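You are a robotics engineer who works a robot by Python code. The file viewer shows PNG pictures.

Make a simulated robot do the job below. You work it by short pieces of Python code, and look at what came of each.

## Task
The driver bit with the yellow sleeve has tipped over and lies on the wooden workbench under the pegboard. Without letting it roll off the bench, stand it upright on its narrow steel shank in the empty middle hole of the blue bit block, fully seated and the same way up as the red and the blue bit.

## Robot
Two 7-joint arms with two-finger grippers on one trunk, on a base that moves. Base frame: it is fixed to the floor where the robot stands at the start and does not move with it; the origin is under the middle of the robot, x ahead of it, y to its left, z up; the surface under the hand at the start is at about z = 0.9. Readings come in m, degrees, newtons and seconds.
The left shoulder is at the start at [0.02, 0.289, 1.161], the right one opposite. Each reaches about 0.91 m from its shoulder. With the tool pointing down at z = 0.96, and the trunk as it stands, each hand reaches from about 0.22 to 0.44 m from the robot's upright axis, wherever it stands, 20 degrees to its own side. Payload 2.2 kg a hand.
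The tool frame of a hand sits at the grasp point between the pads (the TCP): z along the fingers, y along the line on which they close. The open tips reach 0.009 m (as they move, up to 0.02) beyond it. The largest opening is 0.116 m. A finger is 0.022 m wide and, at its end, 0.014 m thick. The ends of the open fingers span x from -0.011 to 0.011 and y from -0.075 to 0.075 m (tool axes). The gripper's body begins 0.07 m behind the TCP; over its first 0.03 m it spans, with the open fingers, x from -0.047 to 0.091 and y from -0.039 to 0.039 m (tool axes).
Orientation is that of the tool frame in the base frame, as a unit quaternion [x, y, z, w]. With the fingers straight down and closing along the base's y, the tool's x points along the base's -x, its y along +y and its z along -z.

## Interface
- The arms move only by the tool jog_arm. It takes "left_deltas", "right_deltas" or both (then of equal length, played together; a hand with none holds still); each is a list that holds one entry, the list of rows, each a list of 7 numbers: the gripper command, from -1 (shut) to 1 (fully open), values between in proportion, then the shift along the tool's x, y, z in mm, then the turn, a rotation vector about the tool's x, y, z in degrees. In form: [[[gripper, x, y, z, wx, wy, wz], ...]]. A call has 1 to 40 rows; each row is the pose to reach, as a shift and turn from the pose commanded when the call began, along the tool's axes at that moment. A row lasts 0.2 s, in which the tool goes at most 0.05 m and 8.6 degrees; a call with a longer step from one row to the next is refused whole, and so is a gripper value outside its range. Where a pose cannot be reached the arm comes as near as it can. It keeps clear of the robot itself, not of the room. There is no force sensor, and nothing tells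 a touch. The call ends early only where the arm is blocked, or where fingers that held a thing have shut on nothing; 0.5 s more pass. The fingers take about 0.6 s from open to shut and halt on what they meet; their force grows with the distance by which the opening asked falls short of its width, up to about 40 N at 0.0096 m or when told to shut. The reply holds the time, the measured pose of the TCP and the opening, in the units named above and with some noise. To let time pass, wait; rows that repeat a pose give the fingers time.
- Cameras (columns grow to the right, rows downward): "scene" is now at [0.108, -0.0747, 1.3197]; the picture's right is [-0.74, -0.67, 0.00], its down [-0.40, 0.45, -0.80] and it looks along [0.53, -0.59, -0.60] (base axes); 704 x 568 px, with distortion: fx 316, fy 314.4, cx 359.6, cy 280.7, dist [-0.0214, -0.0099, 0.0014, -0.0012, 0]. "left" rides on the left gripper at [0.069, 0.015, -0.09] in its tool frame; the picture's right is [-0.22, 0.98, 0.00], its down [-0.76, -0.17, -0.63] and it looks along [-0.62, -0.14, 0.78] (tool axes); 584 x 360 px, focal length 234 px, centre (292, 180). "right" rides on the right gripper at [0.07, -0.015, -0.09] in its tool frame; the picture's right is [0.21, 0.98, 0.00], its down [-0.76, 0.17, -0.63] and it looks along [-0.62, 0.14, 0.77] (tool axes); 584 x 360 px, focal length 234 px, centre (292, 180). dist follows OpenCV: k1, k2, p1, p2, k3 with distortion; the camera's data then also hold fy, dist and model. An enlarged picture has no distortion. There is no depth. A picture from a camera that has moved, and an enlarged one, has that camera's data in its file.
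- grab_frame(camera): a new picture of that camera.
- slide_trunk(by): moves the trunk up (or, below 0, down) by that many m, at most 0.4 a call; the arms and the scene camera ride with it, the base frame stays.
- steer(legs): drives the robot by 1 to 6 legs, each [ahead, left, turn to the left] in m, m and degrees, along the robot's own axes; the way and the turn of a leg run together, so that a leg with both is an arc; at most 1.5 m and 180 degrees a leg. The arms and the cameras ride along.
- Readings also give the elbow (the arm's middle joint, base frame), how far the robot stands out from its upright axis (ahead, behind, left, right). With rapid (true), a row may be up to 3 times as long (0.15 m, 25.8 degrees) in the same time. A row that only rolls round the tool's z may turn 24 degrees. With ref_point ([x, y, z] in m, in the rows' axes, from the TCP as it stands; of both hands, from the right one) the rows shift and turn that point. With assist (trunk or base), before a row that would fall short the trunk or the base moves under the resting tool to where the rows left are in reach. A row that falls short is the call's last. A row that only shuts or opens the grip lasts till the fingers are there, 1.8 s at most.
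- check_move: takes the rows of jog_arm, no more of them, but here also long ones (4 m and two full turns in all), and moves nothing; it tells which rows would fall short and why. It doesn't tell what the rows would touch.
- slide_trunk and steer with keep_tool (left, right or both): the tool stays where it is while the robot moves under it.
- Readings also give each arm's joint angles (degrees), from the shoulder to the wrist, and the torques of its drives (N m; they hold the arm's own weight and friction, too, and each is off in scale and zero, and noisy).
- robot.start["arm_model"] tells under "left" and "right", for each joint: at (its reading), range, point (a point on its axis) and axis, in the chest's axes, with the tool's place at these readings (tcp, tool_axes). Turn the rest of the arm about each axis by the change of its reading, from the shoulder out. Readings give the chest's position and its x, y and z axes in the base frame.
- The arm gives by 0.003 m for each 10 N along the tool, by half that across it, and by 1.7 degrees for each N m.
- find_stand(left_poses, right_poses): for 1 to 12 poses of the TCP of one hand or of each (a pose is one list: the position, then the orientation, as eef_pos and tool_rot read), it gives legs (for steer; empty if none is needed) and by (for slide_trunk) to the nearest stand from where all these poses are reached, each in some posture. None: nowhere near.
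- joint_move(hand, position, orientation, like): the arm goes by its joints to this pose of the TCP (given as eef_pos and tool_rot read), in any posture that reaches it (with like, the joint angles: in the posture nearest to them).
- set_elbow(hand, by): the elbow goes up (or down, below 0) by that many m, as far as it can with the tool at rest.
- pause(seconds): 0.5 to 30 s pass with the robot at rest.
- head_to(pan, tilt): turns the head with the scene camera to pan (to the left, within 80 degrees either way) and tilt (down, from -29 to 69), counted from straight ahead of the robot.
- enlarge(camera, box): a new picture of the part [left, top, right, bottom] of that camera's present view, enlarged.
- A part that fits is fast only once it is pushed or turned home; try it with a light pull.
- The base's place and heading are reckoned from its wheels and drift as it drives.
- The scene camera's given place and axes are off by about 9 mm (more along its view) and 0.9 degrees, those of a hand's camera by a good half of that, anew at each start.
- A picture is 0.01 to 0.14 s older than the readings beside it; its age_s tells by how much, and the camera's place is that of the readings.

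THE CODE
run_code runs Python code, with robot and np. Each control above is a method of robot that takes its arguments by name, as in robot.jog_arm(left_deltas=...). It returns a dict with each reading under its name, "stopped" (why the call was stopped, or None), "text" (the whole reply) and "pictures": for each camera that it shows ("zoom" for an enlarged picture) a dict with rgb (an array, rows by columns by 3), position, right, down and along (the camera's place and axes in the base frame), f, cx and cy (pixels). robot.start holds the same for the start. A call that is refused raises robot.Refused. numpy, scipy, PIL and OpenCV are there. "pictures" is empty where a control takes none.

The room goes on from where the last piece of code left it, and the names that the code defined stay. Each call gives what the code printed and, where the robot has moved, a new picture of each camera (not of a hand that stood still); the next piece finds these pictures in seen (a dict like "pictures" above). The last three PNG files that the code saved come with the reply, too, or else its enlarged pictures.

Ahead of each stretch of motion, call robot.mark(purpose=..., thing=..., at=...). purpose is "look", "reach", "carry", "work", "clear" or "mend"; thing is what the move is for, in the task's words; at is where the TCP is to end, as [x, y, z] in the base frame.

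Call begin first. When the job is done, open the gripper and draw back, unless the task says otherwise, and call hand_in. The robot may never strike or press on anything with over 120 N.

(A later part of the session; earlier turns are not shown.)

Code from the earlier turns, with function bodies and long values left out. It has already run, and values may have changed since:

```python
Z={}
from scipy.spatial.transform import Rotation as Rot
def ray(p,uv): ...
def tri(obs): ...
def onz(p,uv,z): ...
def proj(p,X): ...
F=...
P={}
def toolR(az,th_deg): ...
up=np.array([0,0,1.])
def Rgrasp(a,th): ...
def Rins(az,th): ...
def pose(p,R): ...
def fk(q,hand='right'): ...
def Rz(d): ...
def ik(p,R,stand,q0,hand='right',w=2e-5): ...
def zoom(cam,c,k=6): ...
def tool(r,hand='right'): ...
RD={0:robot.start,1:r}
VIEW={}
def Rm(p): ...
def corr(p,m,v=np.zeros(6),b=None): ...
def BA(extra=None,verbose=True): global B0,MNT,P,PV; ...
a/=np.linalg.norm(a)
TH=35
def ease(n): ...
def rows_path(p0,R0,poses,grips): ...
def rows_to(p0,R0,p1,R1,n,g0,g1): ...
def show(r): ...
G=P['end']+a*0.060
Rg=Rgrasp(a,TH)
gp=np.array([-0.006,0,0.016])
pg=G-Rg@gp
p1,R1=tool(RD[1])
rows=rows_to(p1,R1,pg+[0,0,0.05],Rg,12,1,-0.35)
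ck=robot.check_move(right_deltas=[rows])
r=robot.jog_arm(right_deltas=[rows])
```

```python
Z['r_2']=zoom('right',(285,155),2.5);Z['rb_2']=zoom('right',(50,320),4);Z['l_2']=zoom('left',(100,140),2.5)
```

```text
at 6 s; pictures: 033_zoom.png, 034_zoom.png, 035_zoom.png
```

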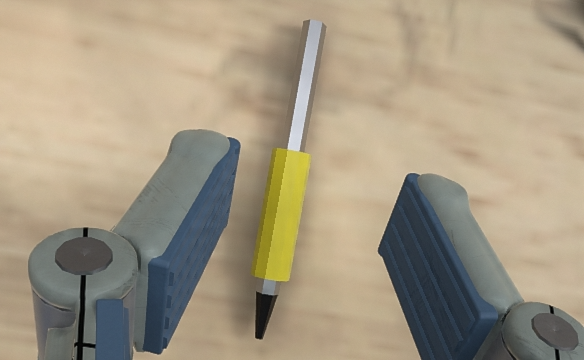

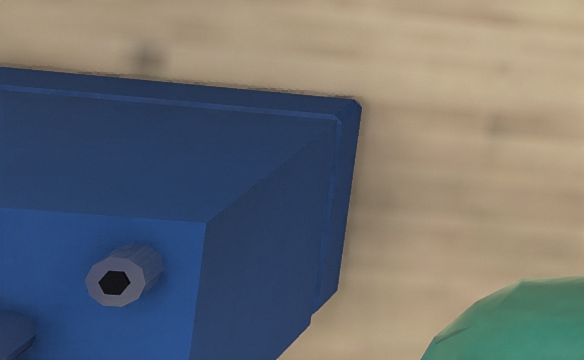

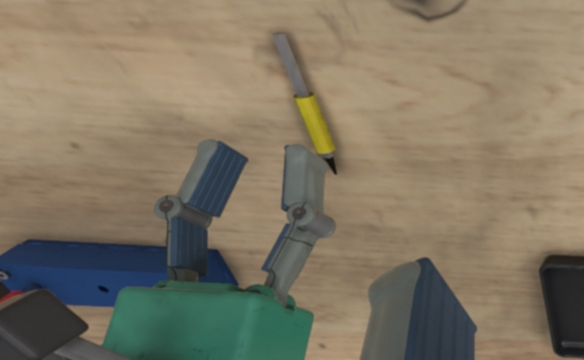

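```python
for k in ['fL2','fR2','r_2','rb_2']:VIEW[k]=('right',2)
VIEW['sf2']=('scene',2);VIEW['l_2']=('left',2)
add={
'tip':[('fL2',(412.3,308.5)),('sf2',(345,385.5)),('l_2',(336,173.5))],
'end':[('r_2',(314.5,22.5)),('sf2',(477.5,552)),('l_2',(279.5,33.5))],
'slv_lo':[('sf2',(421.3,482)),('l_2',(304.5,95))],
'hole':[('sf2',(679.5,59.3)),('l_2',(103.5,289))],
'scrB':[('sf2',(555.5,103.5)),('rb_2',(114.5,282.5))],
'cornerBfb':[('sf2',(550,196)),('rb_2',(362,99))],
}
for k,v in add.items(): F[k]+=v
F['knM']=[('fL2',(180.5,198)),('sf2',(462.5,159.5)),('l_2',(165.5,206))]
F['knP']=[('fR2',(406.5,241)),('sf2',(241,223.5)),('l_2',(298,213))]
F['tMp']=[('fL2',(386,45)),('sf2',(430,312)),('l_2',(220,141.5))]
F['tMm']=[('fL2',(369,159)),('l_2',(248,160))]
F['tPp']=[('fR2',(213,35)),('sf2',(341,344))]
p2,R2=tool(RD[2])
def extra(M,Q):
    T={k:R2.T@(Q[k]-p2) for k in ['knM','knP','tMp','tMm','tPp']}
    return [(T['knM'][1]+T['knP'][1])/.002,(T['knM'][0]-T['knP'][0])/.0005,(T['knM'][2]-T['knP'][2])/.0005,(T['tMp'][0]+T['tMm'][0])/.002,(Q['tip'][2]-Q['end'][2])/.0005]
s=BA(extra)
for k in ['knM','knP','tMp','tMm','tPp','tip','end']: print(k,R2.T@(P[k]-p2))
def C(z):
    c,e=VIEW[z];return corr(Z[z],MNT[c],PV[(c,e)],B0 if e==0 else None)
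def onx(z,uv,x,p,R):
    o,d=ray(C(z),uv);o=R.T@(o-p);d=R.T@d;return o+d*(x-o[0])/d[0]
for z,uv,x in [('fL2',(386,45),.0105),('fL2',(369,159),-.0105),('fL2',(293,207),.0105),('fL2',(283,328),-.0105),('fR2',(213,35),.0105),('fR2',(172,138),-.0105),('fR2',(310,222),.0105),('fR2',(247,323),-.0105)]:
    print(z,x,onx(z,uv,x,p2,R2))
```

```text
cost 54.3412094321599 124 base [-0.0011  0.0009 -0.0012]
scene [ 0.0051  0.0007  0.02    0.0006  0.0026 -0.01  ] [0.0021 0.0022 0.0028 0.0032 0.0031 0.0032]
right [ 0.0004 -0.0045  0.0003 -0.0017  0.0003 -0.0004] [0.0011 0.0015 0.002  0.0025 0.0027 0.003 ]
left [ 0.0001 -0.0005 -0.0022 -0.0038 -0.0044  0.0018] [0.0017 0.002  0.0023 0.0035 0.003  0.0032]
tip [ 0.682  -0.3133  0.9055] [0.0016 0.001  0.0017]
end [ 0.5826 -0.3021  0.9054] [0.0013 0.001  0.0016]
slv_lo [ 0.6222 -0.3066  0.9054] [0.0014 0.001  0.0017]
hole [ 0.7587 -0.5239  0.934 ] [0.0022 0.0017 0.002 ]
bluetip [ 0.7638 -0.474   1.0074] [0.002  0.0014 0.0021]
redtip [ 0.7523 -0.5732  1.0074] [0.0025 0.0019 0.0022]
bluebase [ 0.764  -0.4741  0.9345] [0.0021 0.0015 0.0019]
redbase [ 0.7528 -0.5736  0.9342] [0.0023 0.0019 0.002 ]
scrB [ 0.7543 -0.4569  0.9372] [0.002  0.0014 0.0019]
scrR [ 0.7396 -0.5886  0.9364] [0.0022 0.0019 0.002 ]
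cornerBfb [ 0.7477 -0.4478  0.8999] [0.002  0.0014 0.0018]
cornerRfb [ 0.7314 -0.5959  0.8996] [0.0023 0.002  0.002 ]
knM [ 0.6467 -0.3437  1.0025] [0.0014 0.001  0.0018]
knP [ 0.655  -0.2711  1.0023] [0.0014 0.0009 0.0018]
tMp [ 0.6254 -0.3227  0.9656] [0.0014 0.001  0.0018]
tMm [ 0.6438 -0.3247  0.9555] [0.0014 0.001  0.0019]
tPp [ 0.6299 -0.2865  0.9658] [0.0014 0.001  0.0017]
knM [ 0.0118 -0.0366 -0.0239]
knP [ 0.0117  0.0366 -0.0239]
tMp [ 0.0099 -0.018   0.0198]
tMm [-0.0112 -0.0178  0.0174]
tPp [0.0096 0.0185 0.0193]
tip [-0.0699 -0.0022  0.0372]
end [ 0.012  -0.0022  0.0948]
fL2 0.0105 [ 0.0105 -0.0181  0.0187]
fL2 -0.0105 [-0.0105 -0.0178  0.0165]
fL2 0.0105 [ 0.0105 -0.0249 -0.0211]
fL2 -0.0105 [-0.0105 -0.0248 -0.0215]
fR2 0.0105 [0.0105 0.018  0.0177]
fR2 -0.0105 [-0.0105  0.0173  0.0162]
fR2 0.0105 [ 0.0105  0.025  -0.022 ]
fR2 -0.0105 [-0.0105  0.0247 -0.0217]
at 6 s; pictures: none, as the robot has not moved
```

```python
a=(P['tip']-P['end']);a[2]=0;a/=np.linalg.norm(a);print(np.degrees(np.arctan2(a[1],a[0])))
G=P['end']+a*0.058;gp=np.array([-0.007,0,0.0163]);pg=G-R2@gp;print(pg,pg-p2)
robot.mark(purpose='reach',thing='driver bit with the yellow sleeve',at=[float(v) for v in pg])
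rows=rows_to(p2,R2,pg+[0,0,0.007],R2,5,-0.35,-0.55)
r=robot.jog_arm(right_deltas=[rows]);RD[3]=r;show(r)
Z['r_3']=zoom('right',(292,140),1.7);Z['s_3']=zoom('scene',(318,290));Z['l_3']=zoom('left',(115,120),4)
```

```text
-6.433796203285771
[ 0.6438 -0.309   0.9228] [-0.0029 -0.002  -0.0533]
t 7.1
stopped None
right_eef_pos [0.6436, -0.3087, 0.9289]
right_tool_rot [0.053, 0.952, 0.018, -0.301]
right_finger_gap 0.026
right_joint angles [113.5, -3.5, -31.1, 69.7, 27.3, -87.5, -14.9]
right_joint torques [25.03, -1.31, -4.92, -5.28, -0.12, -0.53, 0.01]
right_elbow [0.4855, -0.2187, 1.2829]
chest position [0.0871, -0.006, 1.1601]
robot x, y, heading [0.0827, -0.0025, 9.8]
at 7 s; pictures: scene, right, 037_zoom.png, 038_zoom.png, 039_zoom.png
```

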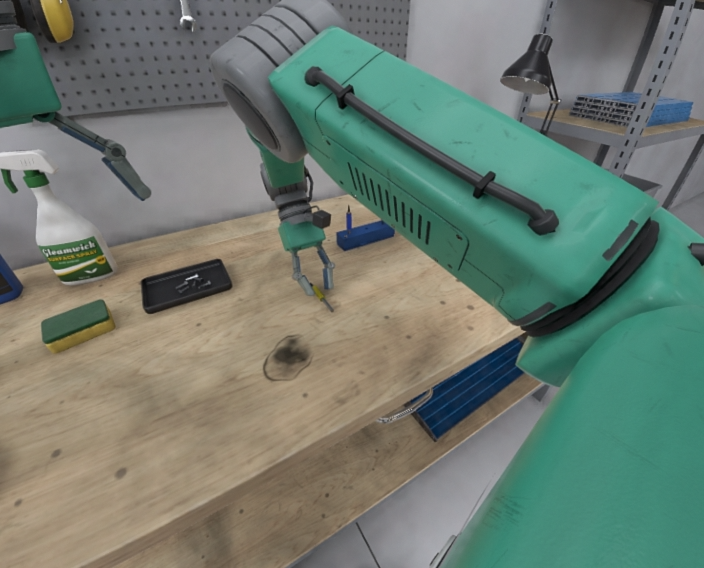

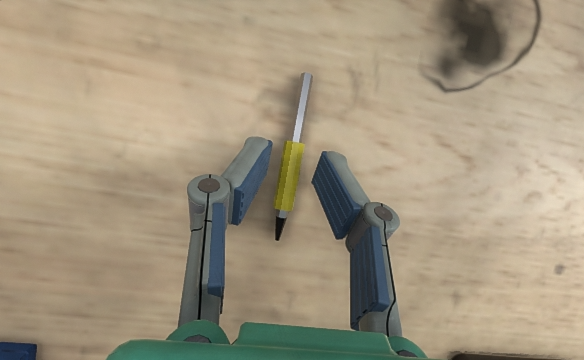

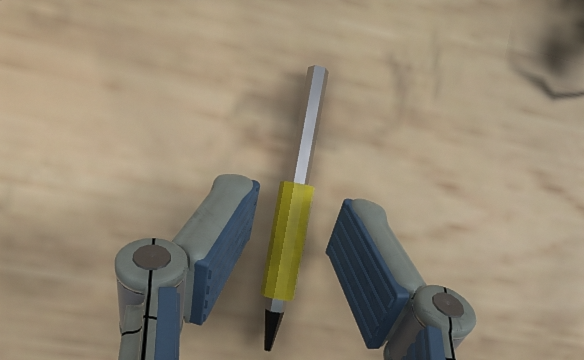

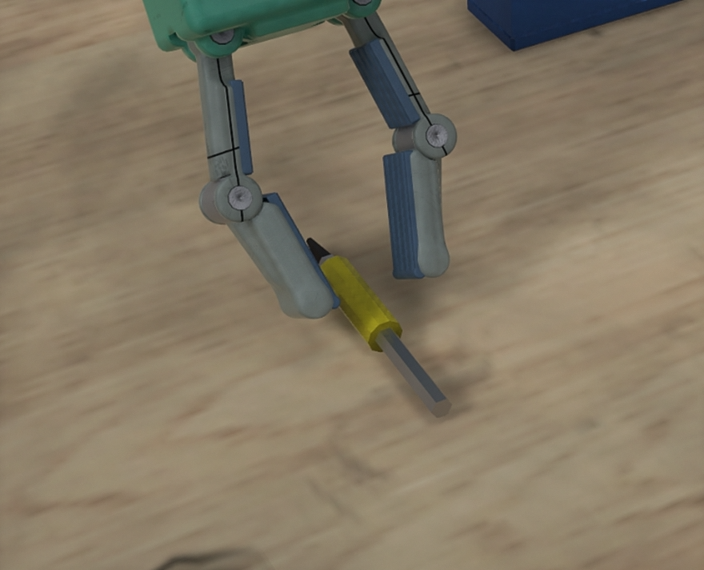

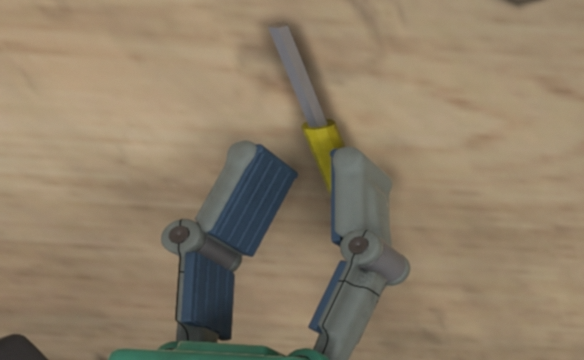

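```python
VIEW['r_3']=('right',3);VIEW['s_3']=('scene',3);VIEW['l_3']=('left',3)
add={
'tip':[('r_3',(267.7,350)),('s_3',(309,240))],
'end':[('r_3',(317.7,67.5)),('s_3',(440.3,408)),('l_3',(278.5,27.5))],
'slv_lo':[('s_3',(384.7,336)),('l_3',(319,124.5))],
'cornerBfb':[('s_3',(513,52))],
}
for k,v in add.items(): F[k]+=v
F['knM3']=[('r_3',(152,257)),('s_3',(436.3,135.3)),('l_3',(178.5,234.5))]
F['knP3']=[('r_3',(448,304)),('s_3',(239.7,198)),('l_3',(358,244.5))]
F['tMp3']=[('r_3',(260,182)),('s_3',(396,278.5)),('l_3',(261,144))]
F['tMm3']=[('r_3',(250,238)),('l_3',(298,174))]
F['tPp3']=[('r_3',(345,199)),('s_3',(339,307))]
s=BA(extra)
p3,R3=tool(RD[3])
for k in ['knM3','knP3','tMp3','tMm3','tPp3','tip','end']: print(k,R3.T@(P[k]-p3))
c=C('r_3');print('sleeve dia',np.linalg.norm(onz(c,(280.5,182),P['end'][2])-onz(c,(314.5,186),P['end'][2])),'slv top',(onz(c,(277,299),P['end'][2])-P['end'])@a)
```

```text
cost 91.42295074201256 151 base [-0.001   0.0007 -0.0015]
scene [ 0.0056  0.0005  0.0185  0.0002  0.002  -0.0105] [0.0021 0.0021 0.0027 0.003  0.003  0.0031]
right [-0.0002 -0.0042 -0.0009 -0.0013  0.0023 -0.0005] [0.001  0.0015 0.0019 0.0024 0.0025 0.003 ]
left [ 0.0007 -0.0001 -0.0035 -0.0028 -0.0036  0.0019] [0.0017 0.002  0.0023 0.0033 0.0029 0.0032]
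tip [ 0.682  -0.3131  0.9055] [0.0016 0.001  0.0016]
end [ 0.5824 -0.3019  0.9055] [0.0013 0.001  0.0016]
slv_lo [ 0.6222 -0.3064  0.9054] [0.0014 0.001  0.0016]
hole [ 0.759  -0.5241  0.934 ] [0.0022 0.0016 0.002 ]
bluetip [ 0.7642 -0.4741  1.0075] [0.002  0.0014 0.002 ]
redtip [ 0.7527 -0.5735  1.0075] [0.0025 0.0019 0.0022]
bluebase [ 0.7644 -0.4741  0.9345] [0.0021 0.0014 0.0019]
redbase [ 0.7532 -0.5738  0.9341] [0.0023 0.0018 0.002 ]
scrB [ 0.7546 -0.457   0.9372] [0.002  0.0014 0.0019]
scrR [ 0.7399 -0.5888  0.9364] [0.0022 0.0018 0.002 ]
cornerBfb [ 0.7479 -0.4478  0.8998] [0.002  0.0013 0.0018]
cornerRfb [ 0.7317 -0.5962  0.8995] [0.0023 0.002  0.002 ]
knM [ 0.6468 -0.3439  1.0027] [0.0014 0.001  0.0018]
knP [ 0.6551 -0.2708  1.0025] [0.0014 0.0009 0.0018]
tMp [ 0.6253 -0.3227  0.9657] [0.0014 0.001  0.0018]
tMm [ 0.6439 -0.3246  0.9555] [0.0014 0.001  0.0019]
tPp [ 0.6299 -0.2863  0.9659] [0.0014 0.001  0.0017]
knM3 [ 0.6439 -0.3432  0.9582] [0.0015 0.0011 0.0018]
knP3 [ 0.6519 -0.2756  0.9575] [0.0014 0.001  0.0018]
tMp3 [ 0.6236 -0.3197  0.9227] [0.0014 0.0011 0.0017]
tMm3 [ 0.6414 -0.3218  0.911 ] [0.0015 0.0011 0.0019]
tPp3 [ 0.6269 -0.2931  0.9214] [0.0014 0.001  0.0017]
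knM3 [ 0.0135 -0.0342 -0.0264]
knP3 [ 0.0126  0.0339 -0.0259]
tMp3 [ 0.0117 -0.0132  0.0157]
tMm3 [-0.0097 -0.0133  0.015 ]
tPp3 [0.0107 0.0136 0.0167]
tip [-0.0451 -0.0001 -0.0031]
end [ 0.0369 -0.0001  0.0545]
sleeve dia 0.012040000005765827 slv top 0.08104473190177384
at 7 s; pictures: none, as the robot has not moved
```

```python
d=1000*R3.T@np.array([0,0,-0.0078])
rows=[[-0.55]+list(map(float,d*0.6))+[0,0,0],[-0.55]+list(map(float,d))+[0,0,0],[-0.75]+list(map(float,d))+[0,0,0],[-1]+list(map(float,d))+[0,0,0]]
r=robot.jog_arm(right_deltas=[rows]);RD[4]=r;show(r)
Z['r_4']=zoom('right',(292,150),1.7);Z['s_4']=zoom('scene',(318,290));Z['l_4']=zoom('left',(115,120),4)
```

```text
t 8.9
stopped None
right_eef_pos [0.643, -0.3096, 0.9226]
right_tool_rot [0.053, 0.952, 0.017, -0.3]
right_finger_gap 0.0108
right_joint angles [112.9, -3.5, -30.9, 69.7, 27.4, -86.6, -14.8]
right_joint torques [24.76, -1.25, -4.89, -5.15, -0.23, -0.56, 0.01]
right_elbow [0.4874, -0.219, 1.2784]
chest position [0.0871, -0.0059, 1.1601]
robot x, y, heading [0.0827, -0.0025, 9.8]
at 9 s; pictures: scene, right, 042_zoom.png, 043_zoom.png, 044_zoom.png
```

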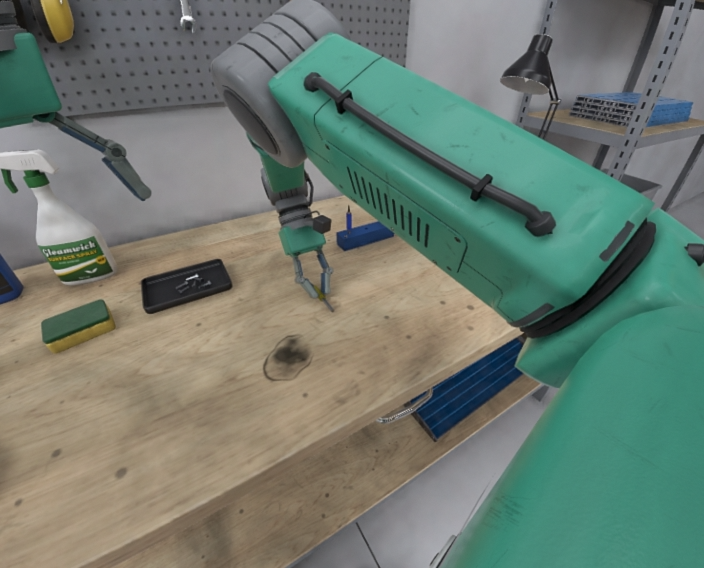

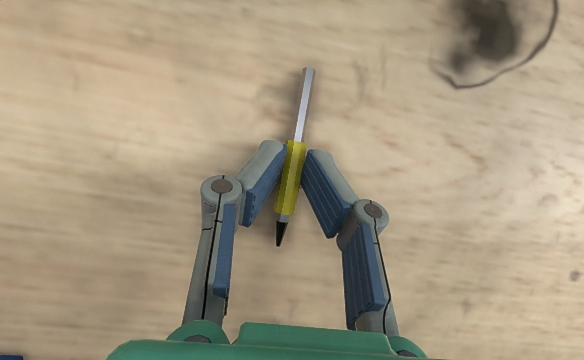

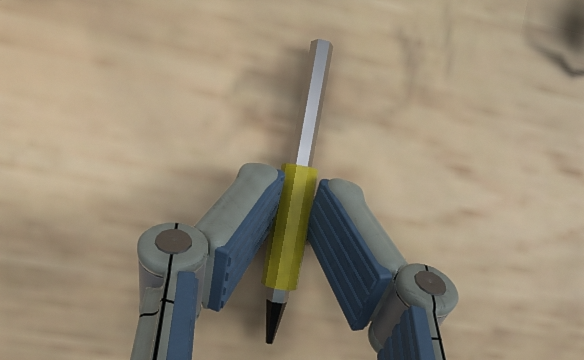

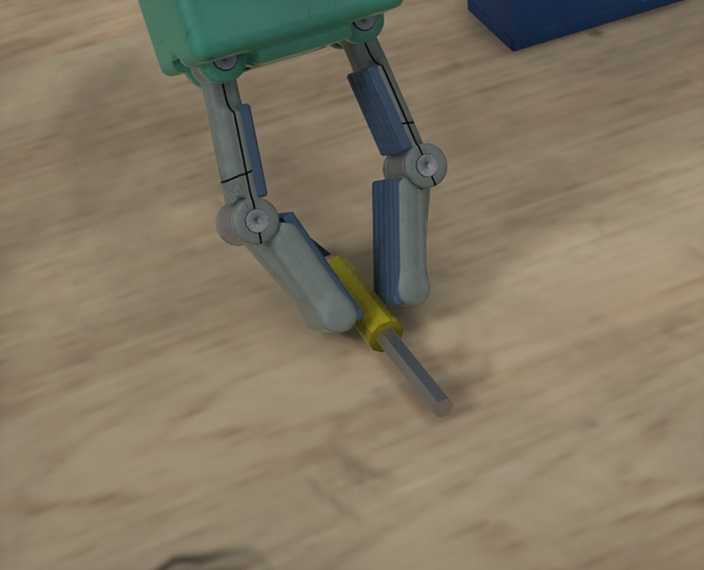

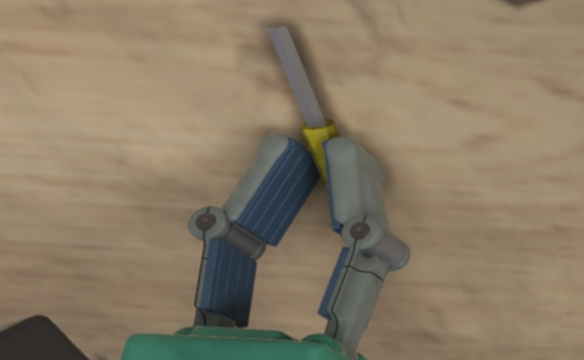

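```python
p4,R4=tool(RD[4])
R4=Rot.from_quat([RD[i]['right_tool_rot'] for i in (2,3,4)]).mean().as_matrix()
p4=np.array([0.6435,-0.3091,0.9224])
eT=R4.T@(P['end']-p4);aT=R4.T@a;gT=eT+0.058*aT;print(eT,aT,gT)
w=np.cross(a,up)*np.pi/2
G0=p4+R4@gT;G3=P['hole']+[0,0,0.058+0.015]
B=[G0,G0+[0,0,0.14],np.array([0.645,-0.515,1.04]),G3]
n=22;u=ease(n);poses=[]
for i,t in enumerate(u):
    X=(1-t)**3*B[0]+3*t*(1-t)**2*B[1]+3*t*t*(1-t)*B[2]+t**3*B[3]
    k=np.clip((i+1-2)/18,0,1);k=0.5-0.5*np.cos(np.pi*k)
    R=Rot.from_rotvec(w*k).as_matrix()@R4;poses.append((X-R@gT,R))
pts=np.array([eT+aT*t for t in np.linspace(0,.1,6)]+[[x,y,z] for x in(-.012,.012) for y,z in[(.02,.02),(-.02,.02),(.04,-.025),(-.04,-.025)]]+[[x,y,z] for x in(-.047,.095) for y in(-.04,.04) for z in(-.07,-.12)])
obs=np.array([P[k]+[0,0,t] for k in['bluebase','redbase'] for t in np.linspace(0,.074,15)])
for p,R in poses[::2]+poses[-1:]:
    W=p+pts@R.T;print(p,round(W[:,2].min(),4),round(np.linalg.norm(W[:,None]-obs,axis=2).min(),3))
rows=rows_path(p4,R4,poses,[-1]*n)
print(robot.check_move(right_deltas=[rows])['text'])
```

```text
[0.0406 0.0003 0.0492] [-0.8186 -0.0003 -0.5744] [-0.0069  0.0003  0.0158]
[ 0.6435 -0.3091  0.9245] 0.9013 0.115
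[ 0.6433 -0.3103  0.9405] 0.9172 0.114
[ 0.6421 -0.3174  0.9677] 0.9444 0.117
[ 0.6408 -0.3364  0.9976] 0.9643 0.116
[ 0.6415 -0.3693  1.0219] 0.9768 0.123
[ 0.6473 -0.4121  1.0355] 0.9801 0.106
[ 0.6606 -0.4555  1.0378] 0.976 0.088
[ 0.6812 -0.4901  1.032 ] 0.9682 0.061
[ 0.7056 -0.5111  1.0229] 0.96 0.04
[ 0.7274 -0.5201  1.015 ] 0.9533 0.031
[ 0.7405 -0.5224  1.011 ] 0.9495 0.03
[ 0.7422 -0.5225  1.0105] 0.949 0.031
every row is in reach
at 9 s; pictures: scene
```

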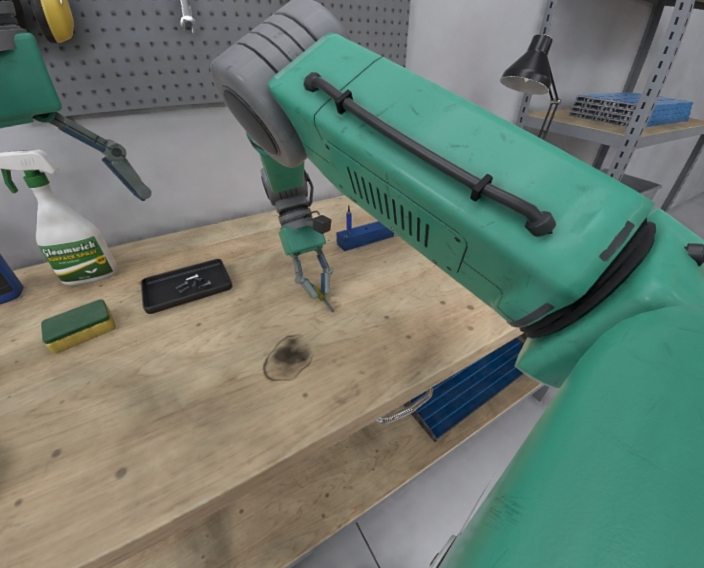

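```python
pf,Rf=poses[-1]
robot.mark(purpose='carry',thing='driver bit with the yellow sleeve',at=[float(v) for v in pf-[0,0,0.041]])
r=robot.jog_arm(right_deltas=[rows]);RD[5]=r;show(r);print(pf,Rot.from_matrix(Rf).as_quat())
Z['r_5']=zoom('right',(292,150),1.7);Z['s_5']=zoom('scene',(366,210));Z['l_5']=zoom('left',(48,200),4)
```

```text
t 11.8
stopped stopped in row 12 (right hand): the held thing left the tool; the commanded pose is now the measured one
right_eef_pos [0.6505, -0.4288, 1.0353]
right_tool_rot [0.057, 0.989, -0.007, 0.138]
right_finger_gap 0.0001
right_joint angles [147.1, 1.7, -33.8, 107.4, 38.2, -32.7, -41.9]
right_joint torques [17.78, -5.03, -3.12, -6.54, 0.21, 0.4, 0.02]
right_elbow [0.3696, -0.2759, 1.4547]
chest position [0.0862, -0.0047, 1.1604]
robot x, y, heading [0.0826, -0.0025, 9.8]
[ 0.7422 -0.5225  1.0105] [ 0.0496  0.8858 -0.0259  0.4606]
at 12 s; pictures: scene, right, 049_zoom.png, 050_zoom.png, 051_zoom.png
```

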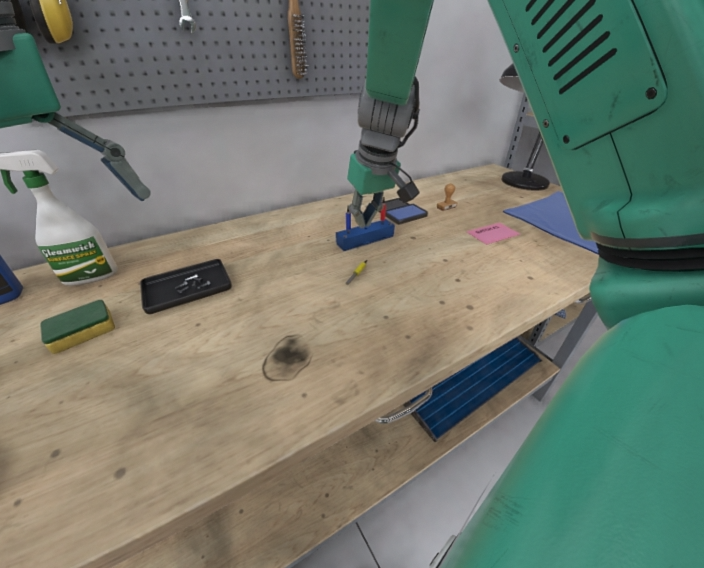

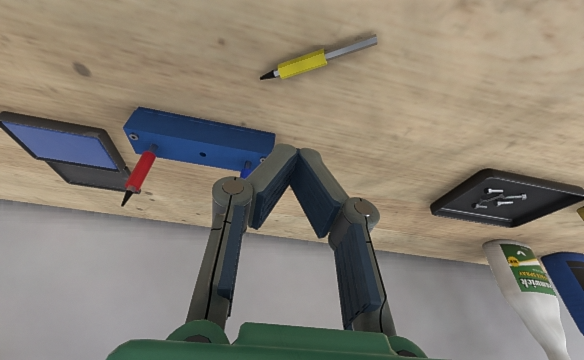

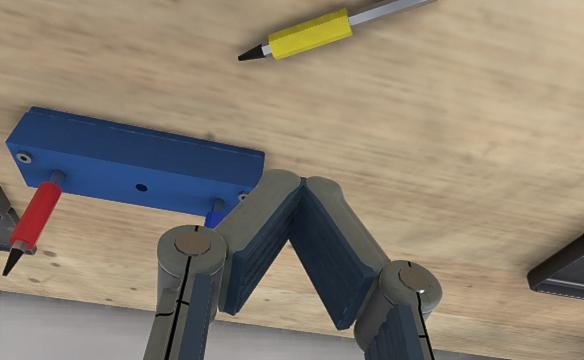

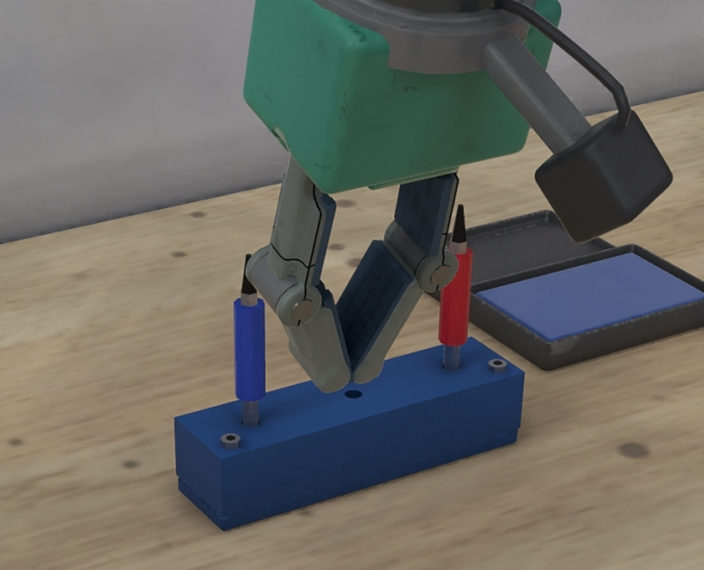

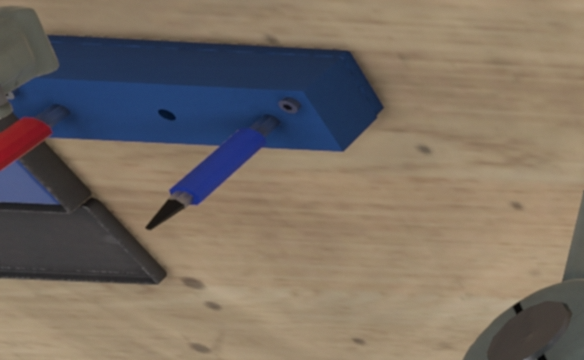

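```python
Z['tip5']=zoom('right',(296,165),6);Z['rbit5']=zoom('right',(319,58),4);Z['sbit5']=zoom('scene',(357,268))
for i in range(2,6):
    x,R,_=fk(RD[i]['right_joint angles']);Rc=np.array(RD[i]['chest axes']).T
    print(i,np.array(RD[i]['chest position'])+Rc@x,RD[i]['right_eef_pos'])
def Cz(z,cam): return corr(Z[z],MNT[cam])
def onxT(z,uv,x,r):
    p,R=tool(r);o,d=ray(Cz(z,'right'),uv);o=R.T@(o-p);d=R.T@d;return o+d*(x-o[0])/d[0]
print('open',onxT('pA',(303,68),.0105,RD[0]),onxT('pA',(181,242),-.0105,RD[0]),onxT('pB',(358,57),.0105,RD[0]),onxT('pB',(389,292),-.0105,RD[0]),onxT('pA',(452,155),.009,RD[0]),onxT('pB',(145,100),.009,RD[0]))
for e,(zr,zs,zl),oM,oP,oE in [(3,('r_3','s_3','l_3'),[(152,257),(436.3,135.3),(178.5,234.5)],[(448,304),(239.7,198),(358,244.5)],[(317.7,67.5),(440.3,408),(278.5,27.5)]),(4,('r_4','s_4','l_4'),[(173.5,242),(427.3,165.3),(205.5,221)],[(430.3,281.5),(257,220),(360.5,230)],[(321.3,41.5),(442,407.5),(277.5,28)])]:
    cs=[Cz(zr,'right'),Cz(zs,'scene'),Cz(zl,'left')]
    M_,P_,E_=[tri(list(zip(cs,o)))[0] for o in (oM,oP,oE)]
    print(e,(M_+P_)/2-E_,np.linalg.norm(M_-P_))
```

```text
2 [ 0.6434 -0.307   0.9798] [0.6467, -0.307, 0.9761]
3 [ 0.641  -0.3095  0.9335] [0.6436, -0.3087, 0.9289]
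4 [ 0.6411 -0.3092  0.9263] [0.643, -0.3096, 0.9226]
5 [ 0.6474 -0.4263  1.0395] [0.6505, -0.4288, 1.0353]
open [0.0105 0.0658 0.0069] [-0.0105  0.0647  0.0053] [ 0.0105 -0.0633  0.0081] [-0.0105 -0.0626  0.0059] [ 0.009   0.0778 -0.0001] [ 0.009  -0.0745 -0.0003]
3 [ 0.065  -0.0076  0.0521] 0.0678715900126569
4 [ 0.0646 -0.0071  0.0419] 0.060416155195259544
at 12 s; pictures: 053_zoom.png, 054_zoom.png, 055_zoom.png
```

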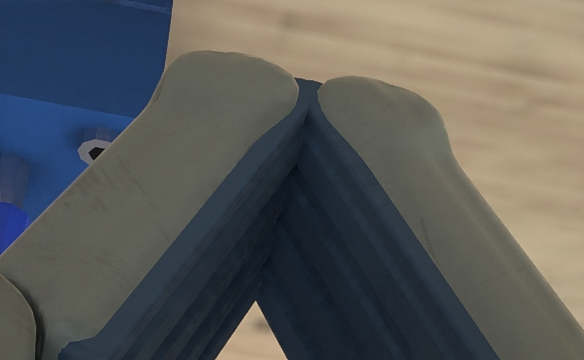

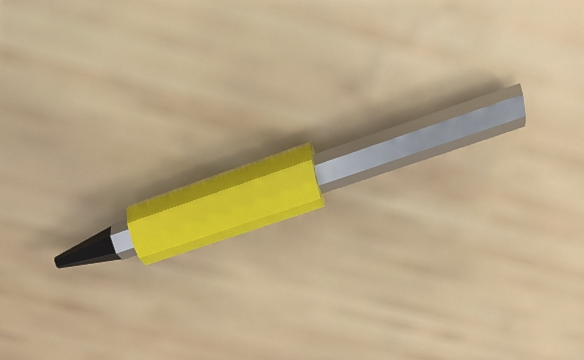

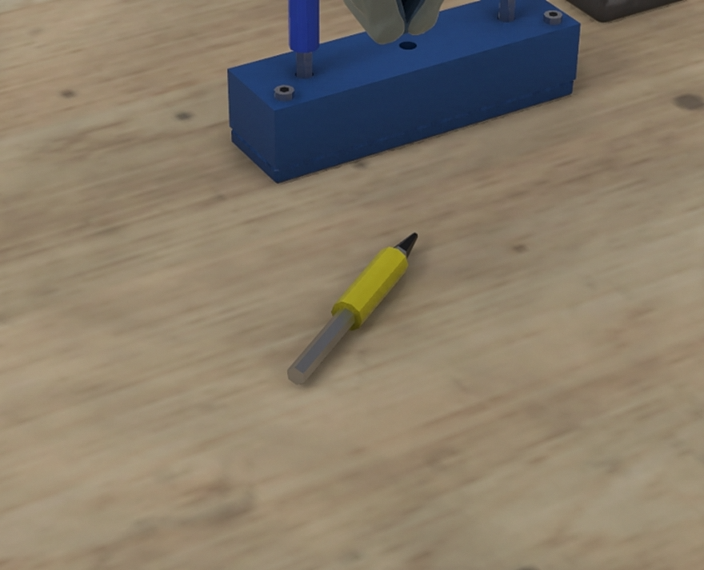

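```python
VIEW['rbit5']=('right',5);VIEW['r_5']=('right',5);VIEW['sbit5']=('scene',5);VIEW['l_5']=('left',5)
F['tip2']=[('rbit5',(56,262)),('sbit5',(416,235.5))]
F['end2']=[('rbit5',(522,106)),('sbit5',(297,376))]
F['slv2']=[('rbit5',(317.5,174.5)),('sbit5',(346.3,315.3))]
F['hole']+=[('r_5',(141.5,187.3)),('sbit5',(408,45.3)),('l_5',(167,114.7))]
F['scrR']+=[('r_5',(23,157.5)),('sbit5',(553,14.5))]
F['scrB']+=[('sbit5',(284,89.5)),('l_5',(288,106.3))]
F['redtip']+=[('r_5',(5,274.5))]
F['cornerBfb']+=[('r_5',(265,152)),('sbit5',(278.5,182))]
F['cornerRfb']+=[('r_5',(32,106)),('sbit5',(573,92.5))]
extra0=extra
def extra(M,Q): return extra0(M,Q)+[(Q['tip2'][2]-Q['end'][2])/.0007,(Q['end2'][2]-Q['end'][2])/.0007]
s=BA(extra,verbose=False);print(s.cost,MNT)
for k in['tip2','slv2','end2','end','hole','cornerBfb']:print(k,P[k])
a2=P['tip2']-P['end2'];print(np.linalg.norm(a2));a2[2]=0;a2/=np.linalg.norm(a2);print(np.degrees(np.arctan2(a2[1],a2[0])))
FL=np.diag([-1.,-1,1]);stand=(0.0835,-0.001,9.9,0);q5=np.array(RD[5]['right_joint angles'])
p5,R5=tool(RD[5])
def track(q,pa,Ra,pb,Rb,n=10):
    w=Rot.from_matrix(Ra.T@Rb).as_rotvec();em=0
    for u in np.arange(1,n+1)/n:
        q,e,pts=ik(pa+(pb-pa)*u,Ra@Rot.from_rotvec(w*u).as_matrix(),stand,q);em=max(em,e)
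    print(q.round(0),round(em,4),pts[3].round(2),'turn',np.degrees(np.linalg.norm(w)).round(0));return q
G2=P['end2']+0.061*a2
for th in[8]:
    RgB=Rgrasp(a2,th)@FL;q=track(q5,p5,R5,G2+[0,0,.015],RgB)
    for az in[-6,-20,-30]:
        track(q,G2+[0,0,.06],RgB,P['hole']+[-.013,0,.04],Rins(az,th)@FL)
```

```text
95.12840010176095 {'scene': array([ 0.006 ,  0.0008,  0.0183,  0.0009,  0.0017, -0.0104]), 'right': array([-0.0002, -0.0044, -0.0012, -0.0017,  0.0024, -0.0011]), 'left': array([ 0.0008, -0.0002, -0.0038, -0.003 , -0.0044,  0.0017])}
tip2 [ 0.6776 -0.4635  0.9056]
slv2 [ 0.6508 -0.4096  0.906 ]
end2 [ 0.6331 -0.374   0.9059]
end [ 0.5823 -0.3019  0.9058]
hole [ 0.7589 -0.5239  0.9345]
cornerBfb [ 0.7477 -0.4476  0.9004]
0.10000812811346296
-63.53145216471079
[ 133.   30.  -10.   87.   -9.  -47. -128.] 0.0 [ 0.43 -0.42  1.36] turn 123.0
[ 119.   18.  -32.  105.  -18.   75. -157.] 0.0 [ 0.48 -0.36  1.3 ] turn 103.0
[ 109.   -0.  -41.  108.    6.   68. -142.] 0.0 [ 0.5  -0.24  1.26] turn 98.0
[ 101.  -12.  -50.  107.   20.   55. -133.] 0.0 [ 0.49 -0.17  1.22] turn 95.0
at 12 s; pictures: none, as the robot has not moved
```

```python
TH=8;RgB=Rgrasp(a2,TH)@FL;gp=np.array([0,0,0.015]);pg=G2-RgB@gp
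rows=rows_to(p5,R5,pg+[0,0,0.012],RgB,23,-1,-0.53)
for i,x in enumerate(rows): x[0]=-0.53
def maxstep(rows):
    A=np.vstack([np.zeros(7),rows]);Rs=Rot.from_rotvec(A[:,4:],degrees=True)
    return np.linalg.norm(np.diff(A[:,1:4],axis=0),axis=1).max(),np.degrees((Rs[:-1].inv()*Rs[1:]).magnitude()).max()
print(maxstep(rows),pg)
for az in[-6,-15]:
    Ri=Rins(az,TH)@FL
    ex=rows_path(p5,R5,[(pg,RgB),(pg+[0,0,.03],RgB),(P['hole']+[-.06,0.01,.075]-Ri@gp,Ri),(P['hole']+[0,0,.07]-Ri@gp,Ri),(P['hole']+[0,0,.033]-Ri@gp,Ri),(P['hole']+[-.06,0,.07]-Ri@gp,Ri)],[-.8]*6)
    print(az,robot.check_move(right_deltas=[rows+ex])['text'])
```

```text
(np.float64(7.03702278680852), np.float64(8.40779746449358)) [ 0.6612 -0.4305  0.9207]
-6 every row is in reach
-15 every row is in reach
at 12 s; pictures: scene
```

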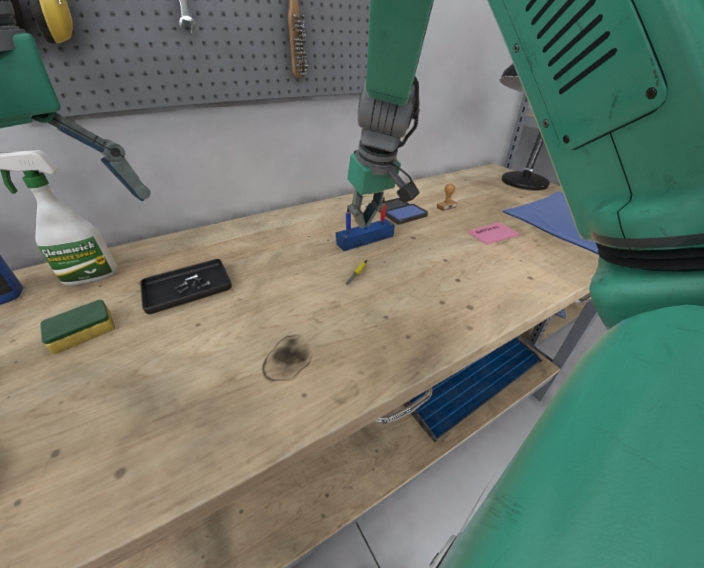

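```python
def trap(n,k=3):
    v=np.minimum(1,np.minimum(np.arange(1,n+1),np.arange(n,0,-1))/k);return np.cumsum(v)/v.sum()
w=Rot.from_matrix(R5.T@RgB).as_rotvec();pt=pg+[0,0,0.012]
rows=rows_path(p5,R5,[(p5+(pt-p5)*u,R5@Rot.from_rotvec(w*u).as_matrix()) for u in trap(17)],[-0.53]*17);print(maxstep(rows))
robot.mark(purpose='mend',thing='driver bit with the yellow sleeve',at=[float(v) for v in pg])
r=robot.jog_arm(right_deltas=[rows]);RD[6]=r;show(r);print(pt,Rot.from_matrix(RgB).as_quat())
Z['r_6']=zoom('right',(292,150),1.7);Z['s_6']=zoom('scene',(357,258));Z['l_6']=zoom('left',(60,140),4)
```

```text
(np.float64(6.874534901732824), np.float64(8.213657802090877))
t 15.7
stopped None
right_eef_pos [0.6625, -0.4302, 0.9325]
right_tool_rot [0.848, -0.525, -0.058, -0.036]
right_finger_gap 0.0256
right_joint angles [136.2, 29.4, -10.3, 88.5, -10.2, -47.4, -127.1]
right_joint torques [19.37, -7.61, 2.44, -6.4, 0.09, -0.06, -0.01]
right_elbow [0.4185, -0.4248, 1.367]
chest position [0.0859, -0.0065, 1.1603]
robot x, y, heading [0.0827, -0.0025, 9.8]
[ 0.6612 -0.4305  0.9327] [ 0.8481 -0.5252 -0.0593 -0.0367]
at 16 s; pictures: scene, right, 060_zoom.png, 061_zoom.png, 062_zoom.png
```

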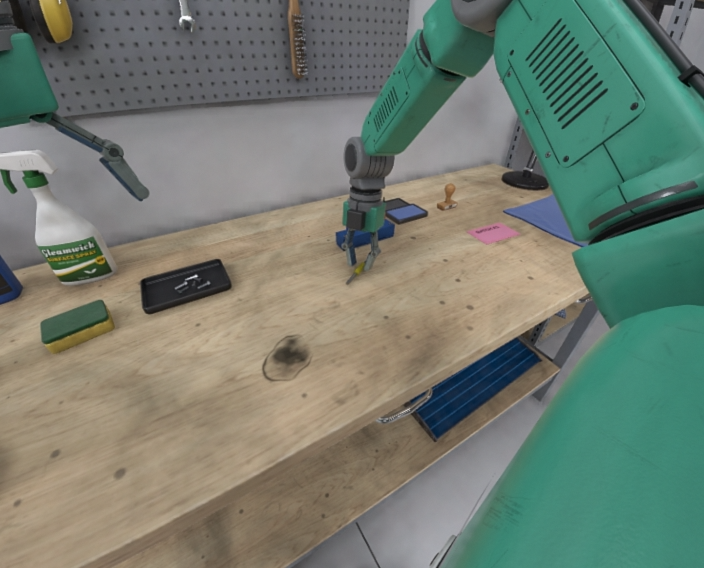

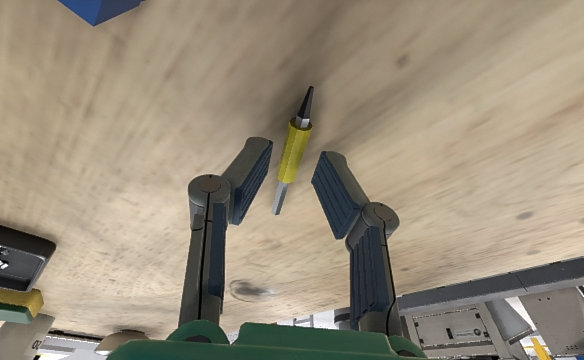

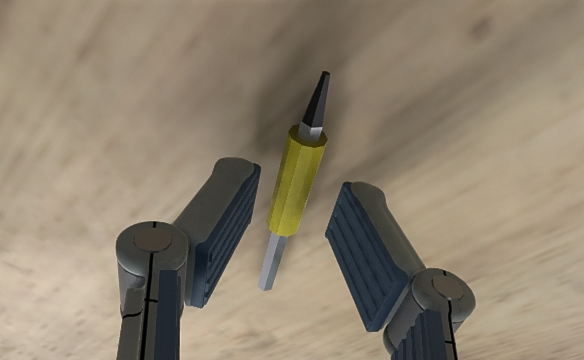

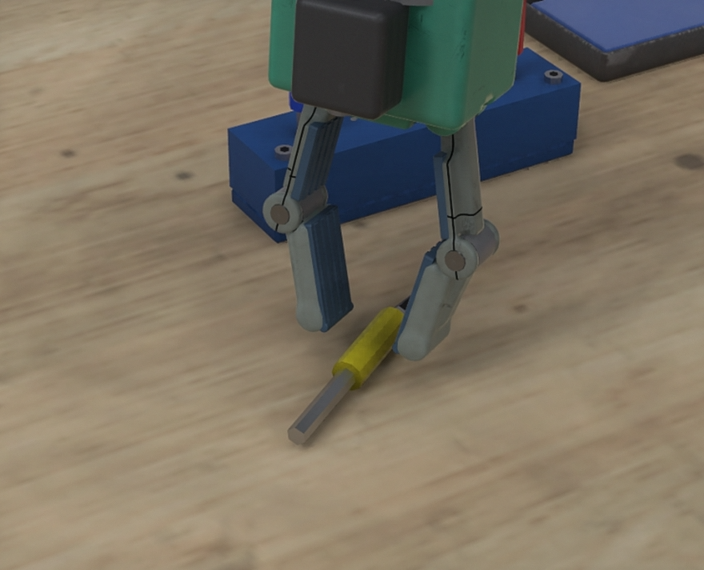

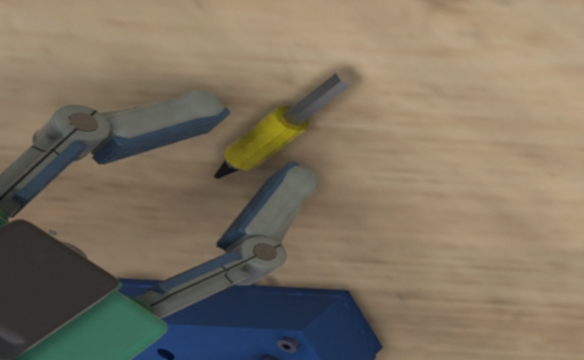

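```python
VIEW['r_6']=('right',6);VIEW['s_6']=('scene',6);VIEW['l_6']=('left',6)
F['tip2']+=[('r_6',(326.5,73)),('l_6',(216.5,176))]
F['end2']+=[('r_6',(265,286.5)),('s_6',(297.5,436)),('l_6',(345.5,77))]
F['slv2']+=[('s_6',(347,375)),('l_6',(294,118))]
F['scrR']+=[('s_6',(553.5,74))];F['scrB']+=[('s_6',(284.7,149)),('l_6',(287,346))]
F['tMm6']=[('r_6',(251,221)),('s_6',(324.5,332)),('l_6',(292,162))]
F['tMp6']=[('r_6',(261,165)),('s_6',(353,308))]
F['tPm6']=[('r_6',(324.5,235)),('l_6',(230,112)),('s_6',(393.5,350))]
s=BA(extra,verbose=False);print(s.cost,MNT,PV[('right',6)])
p6,R6=tool(RD[6])
for k in['tip2','slv2','end2','tMm6','tMp6','tPm6','hole','cornerBfb']:print(k,P[k],R6.T@(P[k]-p6))
print([ (z,(proj(C(z),P[k])-uv).round(1)) for k in['tip2','end2','tMm6','tPm6'] for z,uv in F[k]])
```

```text
102.14393992334968 {'scene': array([ 0.0057,  0.001 ,  0.0187,  0.0007,  0.002 , -0.0101]), 'right': array([-0.0001, -0.0043, -0.0009, -0.0013,  0.0027, -0.0009]), 'left': array([ 0.0008, -0.0005, -0.0037, -0.003 , -0.0043,  0.0018])} [-0.     -0.      0.0001 -0.0001 -0.     -0.    ]
tip2 [ 0.6779 -0.4635  0.9052] [0.04   0.0011 0.022 ]
slv2 [ 0.6512 -0.4095  0.9055] [-0.0197  0.0009  0.03  ]
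end2 [ 0.6331 -0.3739  0.9058] [-0.0592  0.0012  0.0351]
tMm6 [ 0.6668 -0.4123  0.9154] [-0.0117 -0.0118  0.0188]
tMp6 [ 0.6765 -0.432   0.9125] [ 0.0105 -0.0117  0.0187]
tPm6 [ 0.6428 -0.4241  0.9156] [-0.0118  0.0149  0.0187]
hole [ 0.7588 -0.5237  0.9343] [ 0.1252 -0.0445 -0.019 ]
cornerBfb [ 0.7475 -0.4474  0.9002] [ 0.0572 -0.0685  0.0247]
[('rbit5', array([-0.1, -0. ])), ('sbit5', array([-0.2, -0.4])), ('r_6', array([0.5, 0.3])), ('l_6', array([0.4, 0.3])), ('rbit5', array([-0.1, -0.5])), ('sbit5', array([-0.4, -0.7])), ('r_6', array([ 0.3, -0.7])), ('s_6', array([-1. , -0.5])), ('l_6', array([ 0. , -0.7])), ('r_6', array([-1.6,  0.2])), ('s_6', array([ 2.4, -0.7])), ('l_6', array([ 0.8, -1.1])), ('r_6', array([ 1.2, -0. ])), ('l_6', array([0.2, 0.3])), ('s_6', array([-0.8, -0. ]))]
at 16 s; pictures: none, as the robot has not moved
```

```python
def nudge(dw,R,g,fr=(0.35,0.8,1),rot=None,ref=None):
    d=1000*R.T@np.array(dw);w=np.zeros(3) if rot is None else R.T@np.array(rot)
    kw={} if ref is None else dict(ref_point=[float(v) for v in ref])
    return robot.jog_arm(right_deltas=[[[g]+[float(v) for v in d*u]+[float(v) for v in w*u] for u in fr]],**kw)
r=nudge(np.array([0,0,-0.012])+R6@[0,-0.0004,0],R6,-0.53);RD[7]=r;show(r)
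Z['r_7']=zoom('right',(292,150),1.7);Z['s_7']=zoom('scene',(357,258));Z['l_7']=zoom('left',(60,140),4)
def fkw(r):
    x,R,_=fk(r['right_joint angles']);Rc=np.array(r['chest axes']).T
    return np.array(r['chest position'])+Rc@x
print(fkw(RD[7])-fkw(RD[6]))
```

```text
t 16.4
stopped None
right_eef_pos [0.6632, -0.4305, 0.9212]
right_tool_rot [0.848, -0.525, -0.058, -0.036]
right_finger_gap 0.0256
right_joint angles [134.9, 29.8, -9.8, 88.2, -10.2, -46.4, -127.2]
right_joint torques [17.76, -7.62, 2.28, -5.13, 0.19, 0.21, 0.04]
right_elbow [0.4223, -0.4256, 1.3577]
chest position [0.0859, -0.0065, 1.1603]
robot x, y, heading [0.0827, -0.0025, 9.8]
[ 0.0011  0.0002 -0.0103]
at 16 s; pictures: scene, right, 065_zoom.png, 066_zoom.png, 067_zoom.png
```

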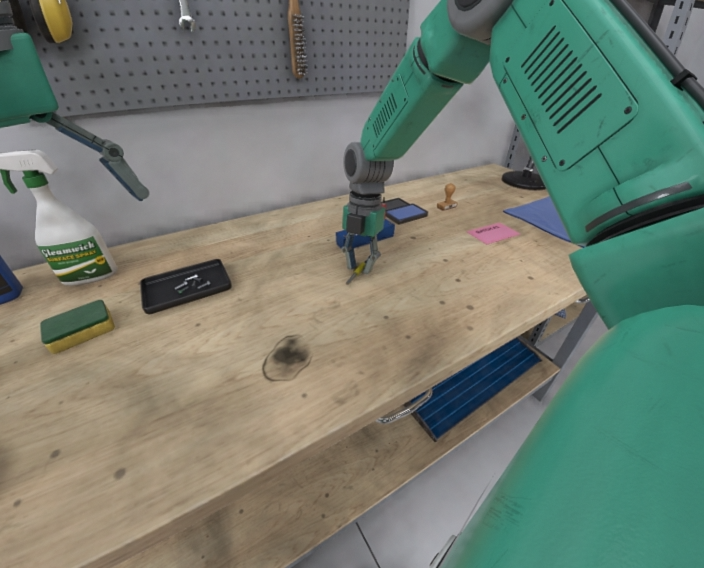

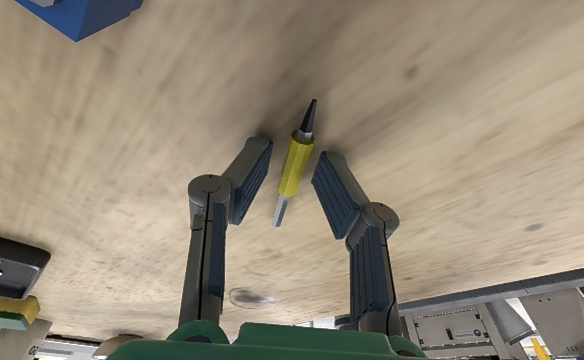

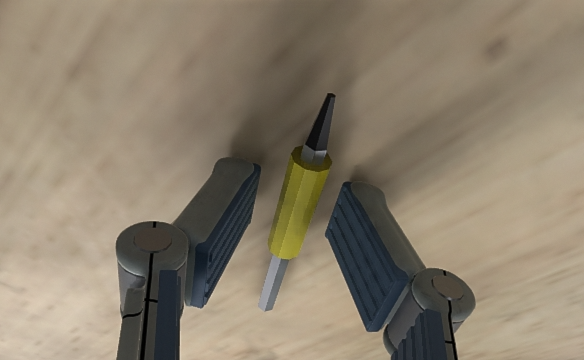

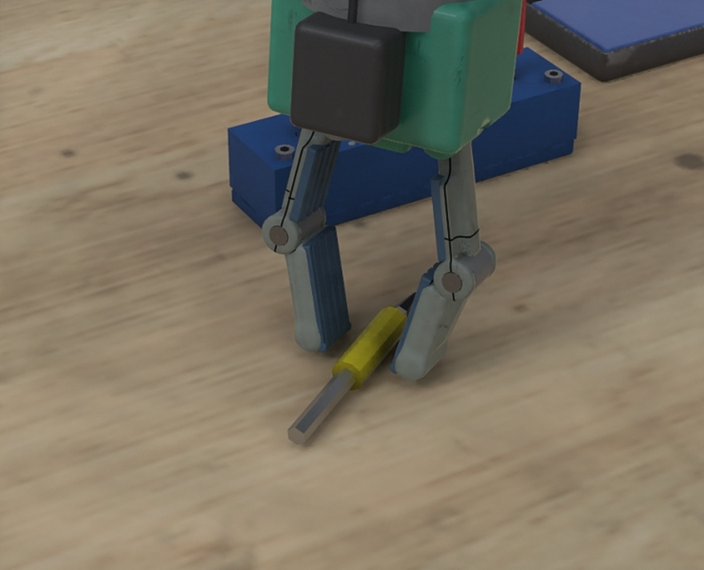

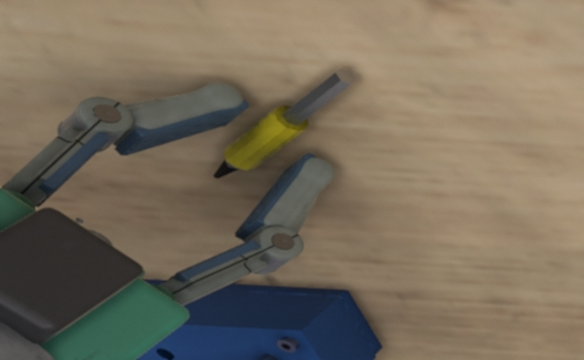

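```python
GR=-0.85
r=robot.jog_arm(right_deltas=[[[GR,0,0,0,0,0,0]]]);RD[8]=r;show(r)
Z['r_8']=zoom('right',(296,163),2.5);Z['s_8']=zoom('scene',(357,258));Z['l_8']=zoom('left',(60,140),4)
print(fkw(RD[8])-fkw(RD[6]))
```

```text
t 17.2
stopped None
right_eef_pos [0.6627, -0.4302, 0.9207]
right_tool_rot [0.848, -0.525, -0.058, -0.036]
right_finger_gap 0.0113
right_joint angles [134.9, 29.7, -9.8, 88.3, -10.2, -46.4, -127.1]
right_joint torques [19.2, -7.45, 2.14, -5.83, 0.23, 0.09, -0.01]
right_elbow [0.4235, -0.4226, 1.359]
chest position [0.0856, -0.0065, 1.1603]
robot x, y, heading [0.0827, -0.0025, 9.8]
[ 0.0004  0.0009 -0.0102]
at 17 s; pictures: scene, right, 070_zoom.png, 071_zoom.png, 072_zoom.png
```

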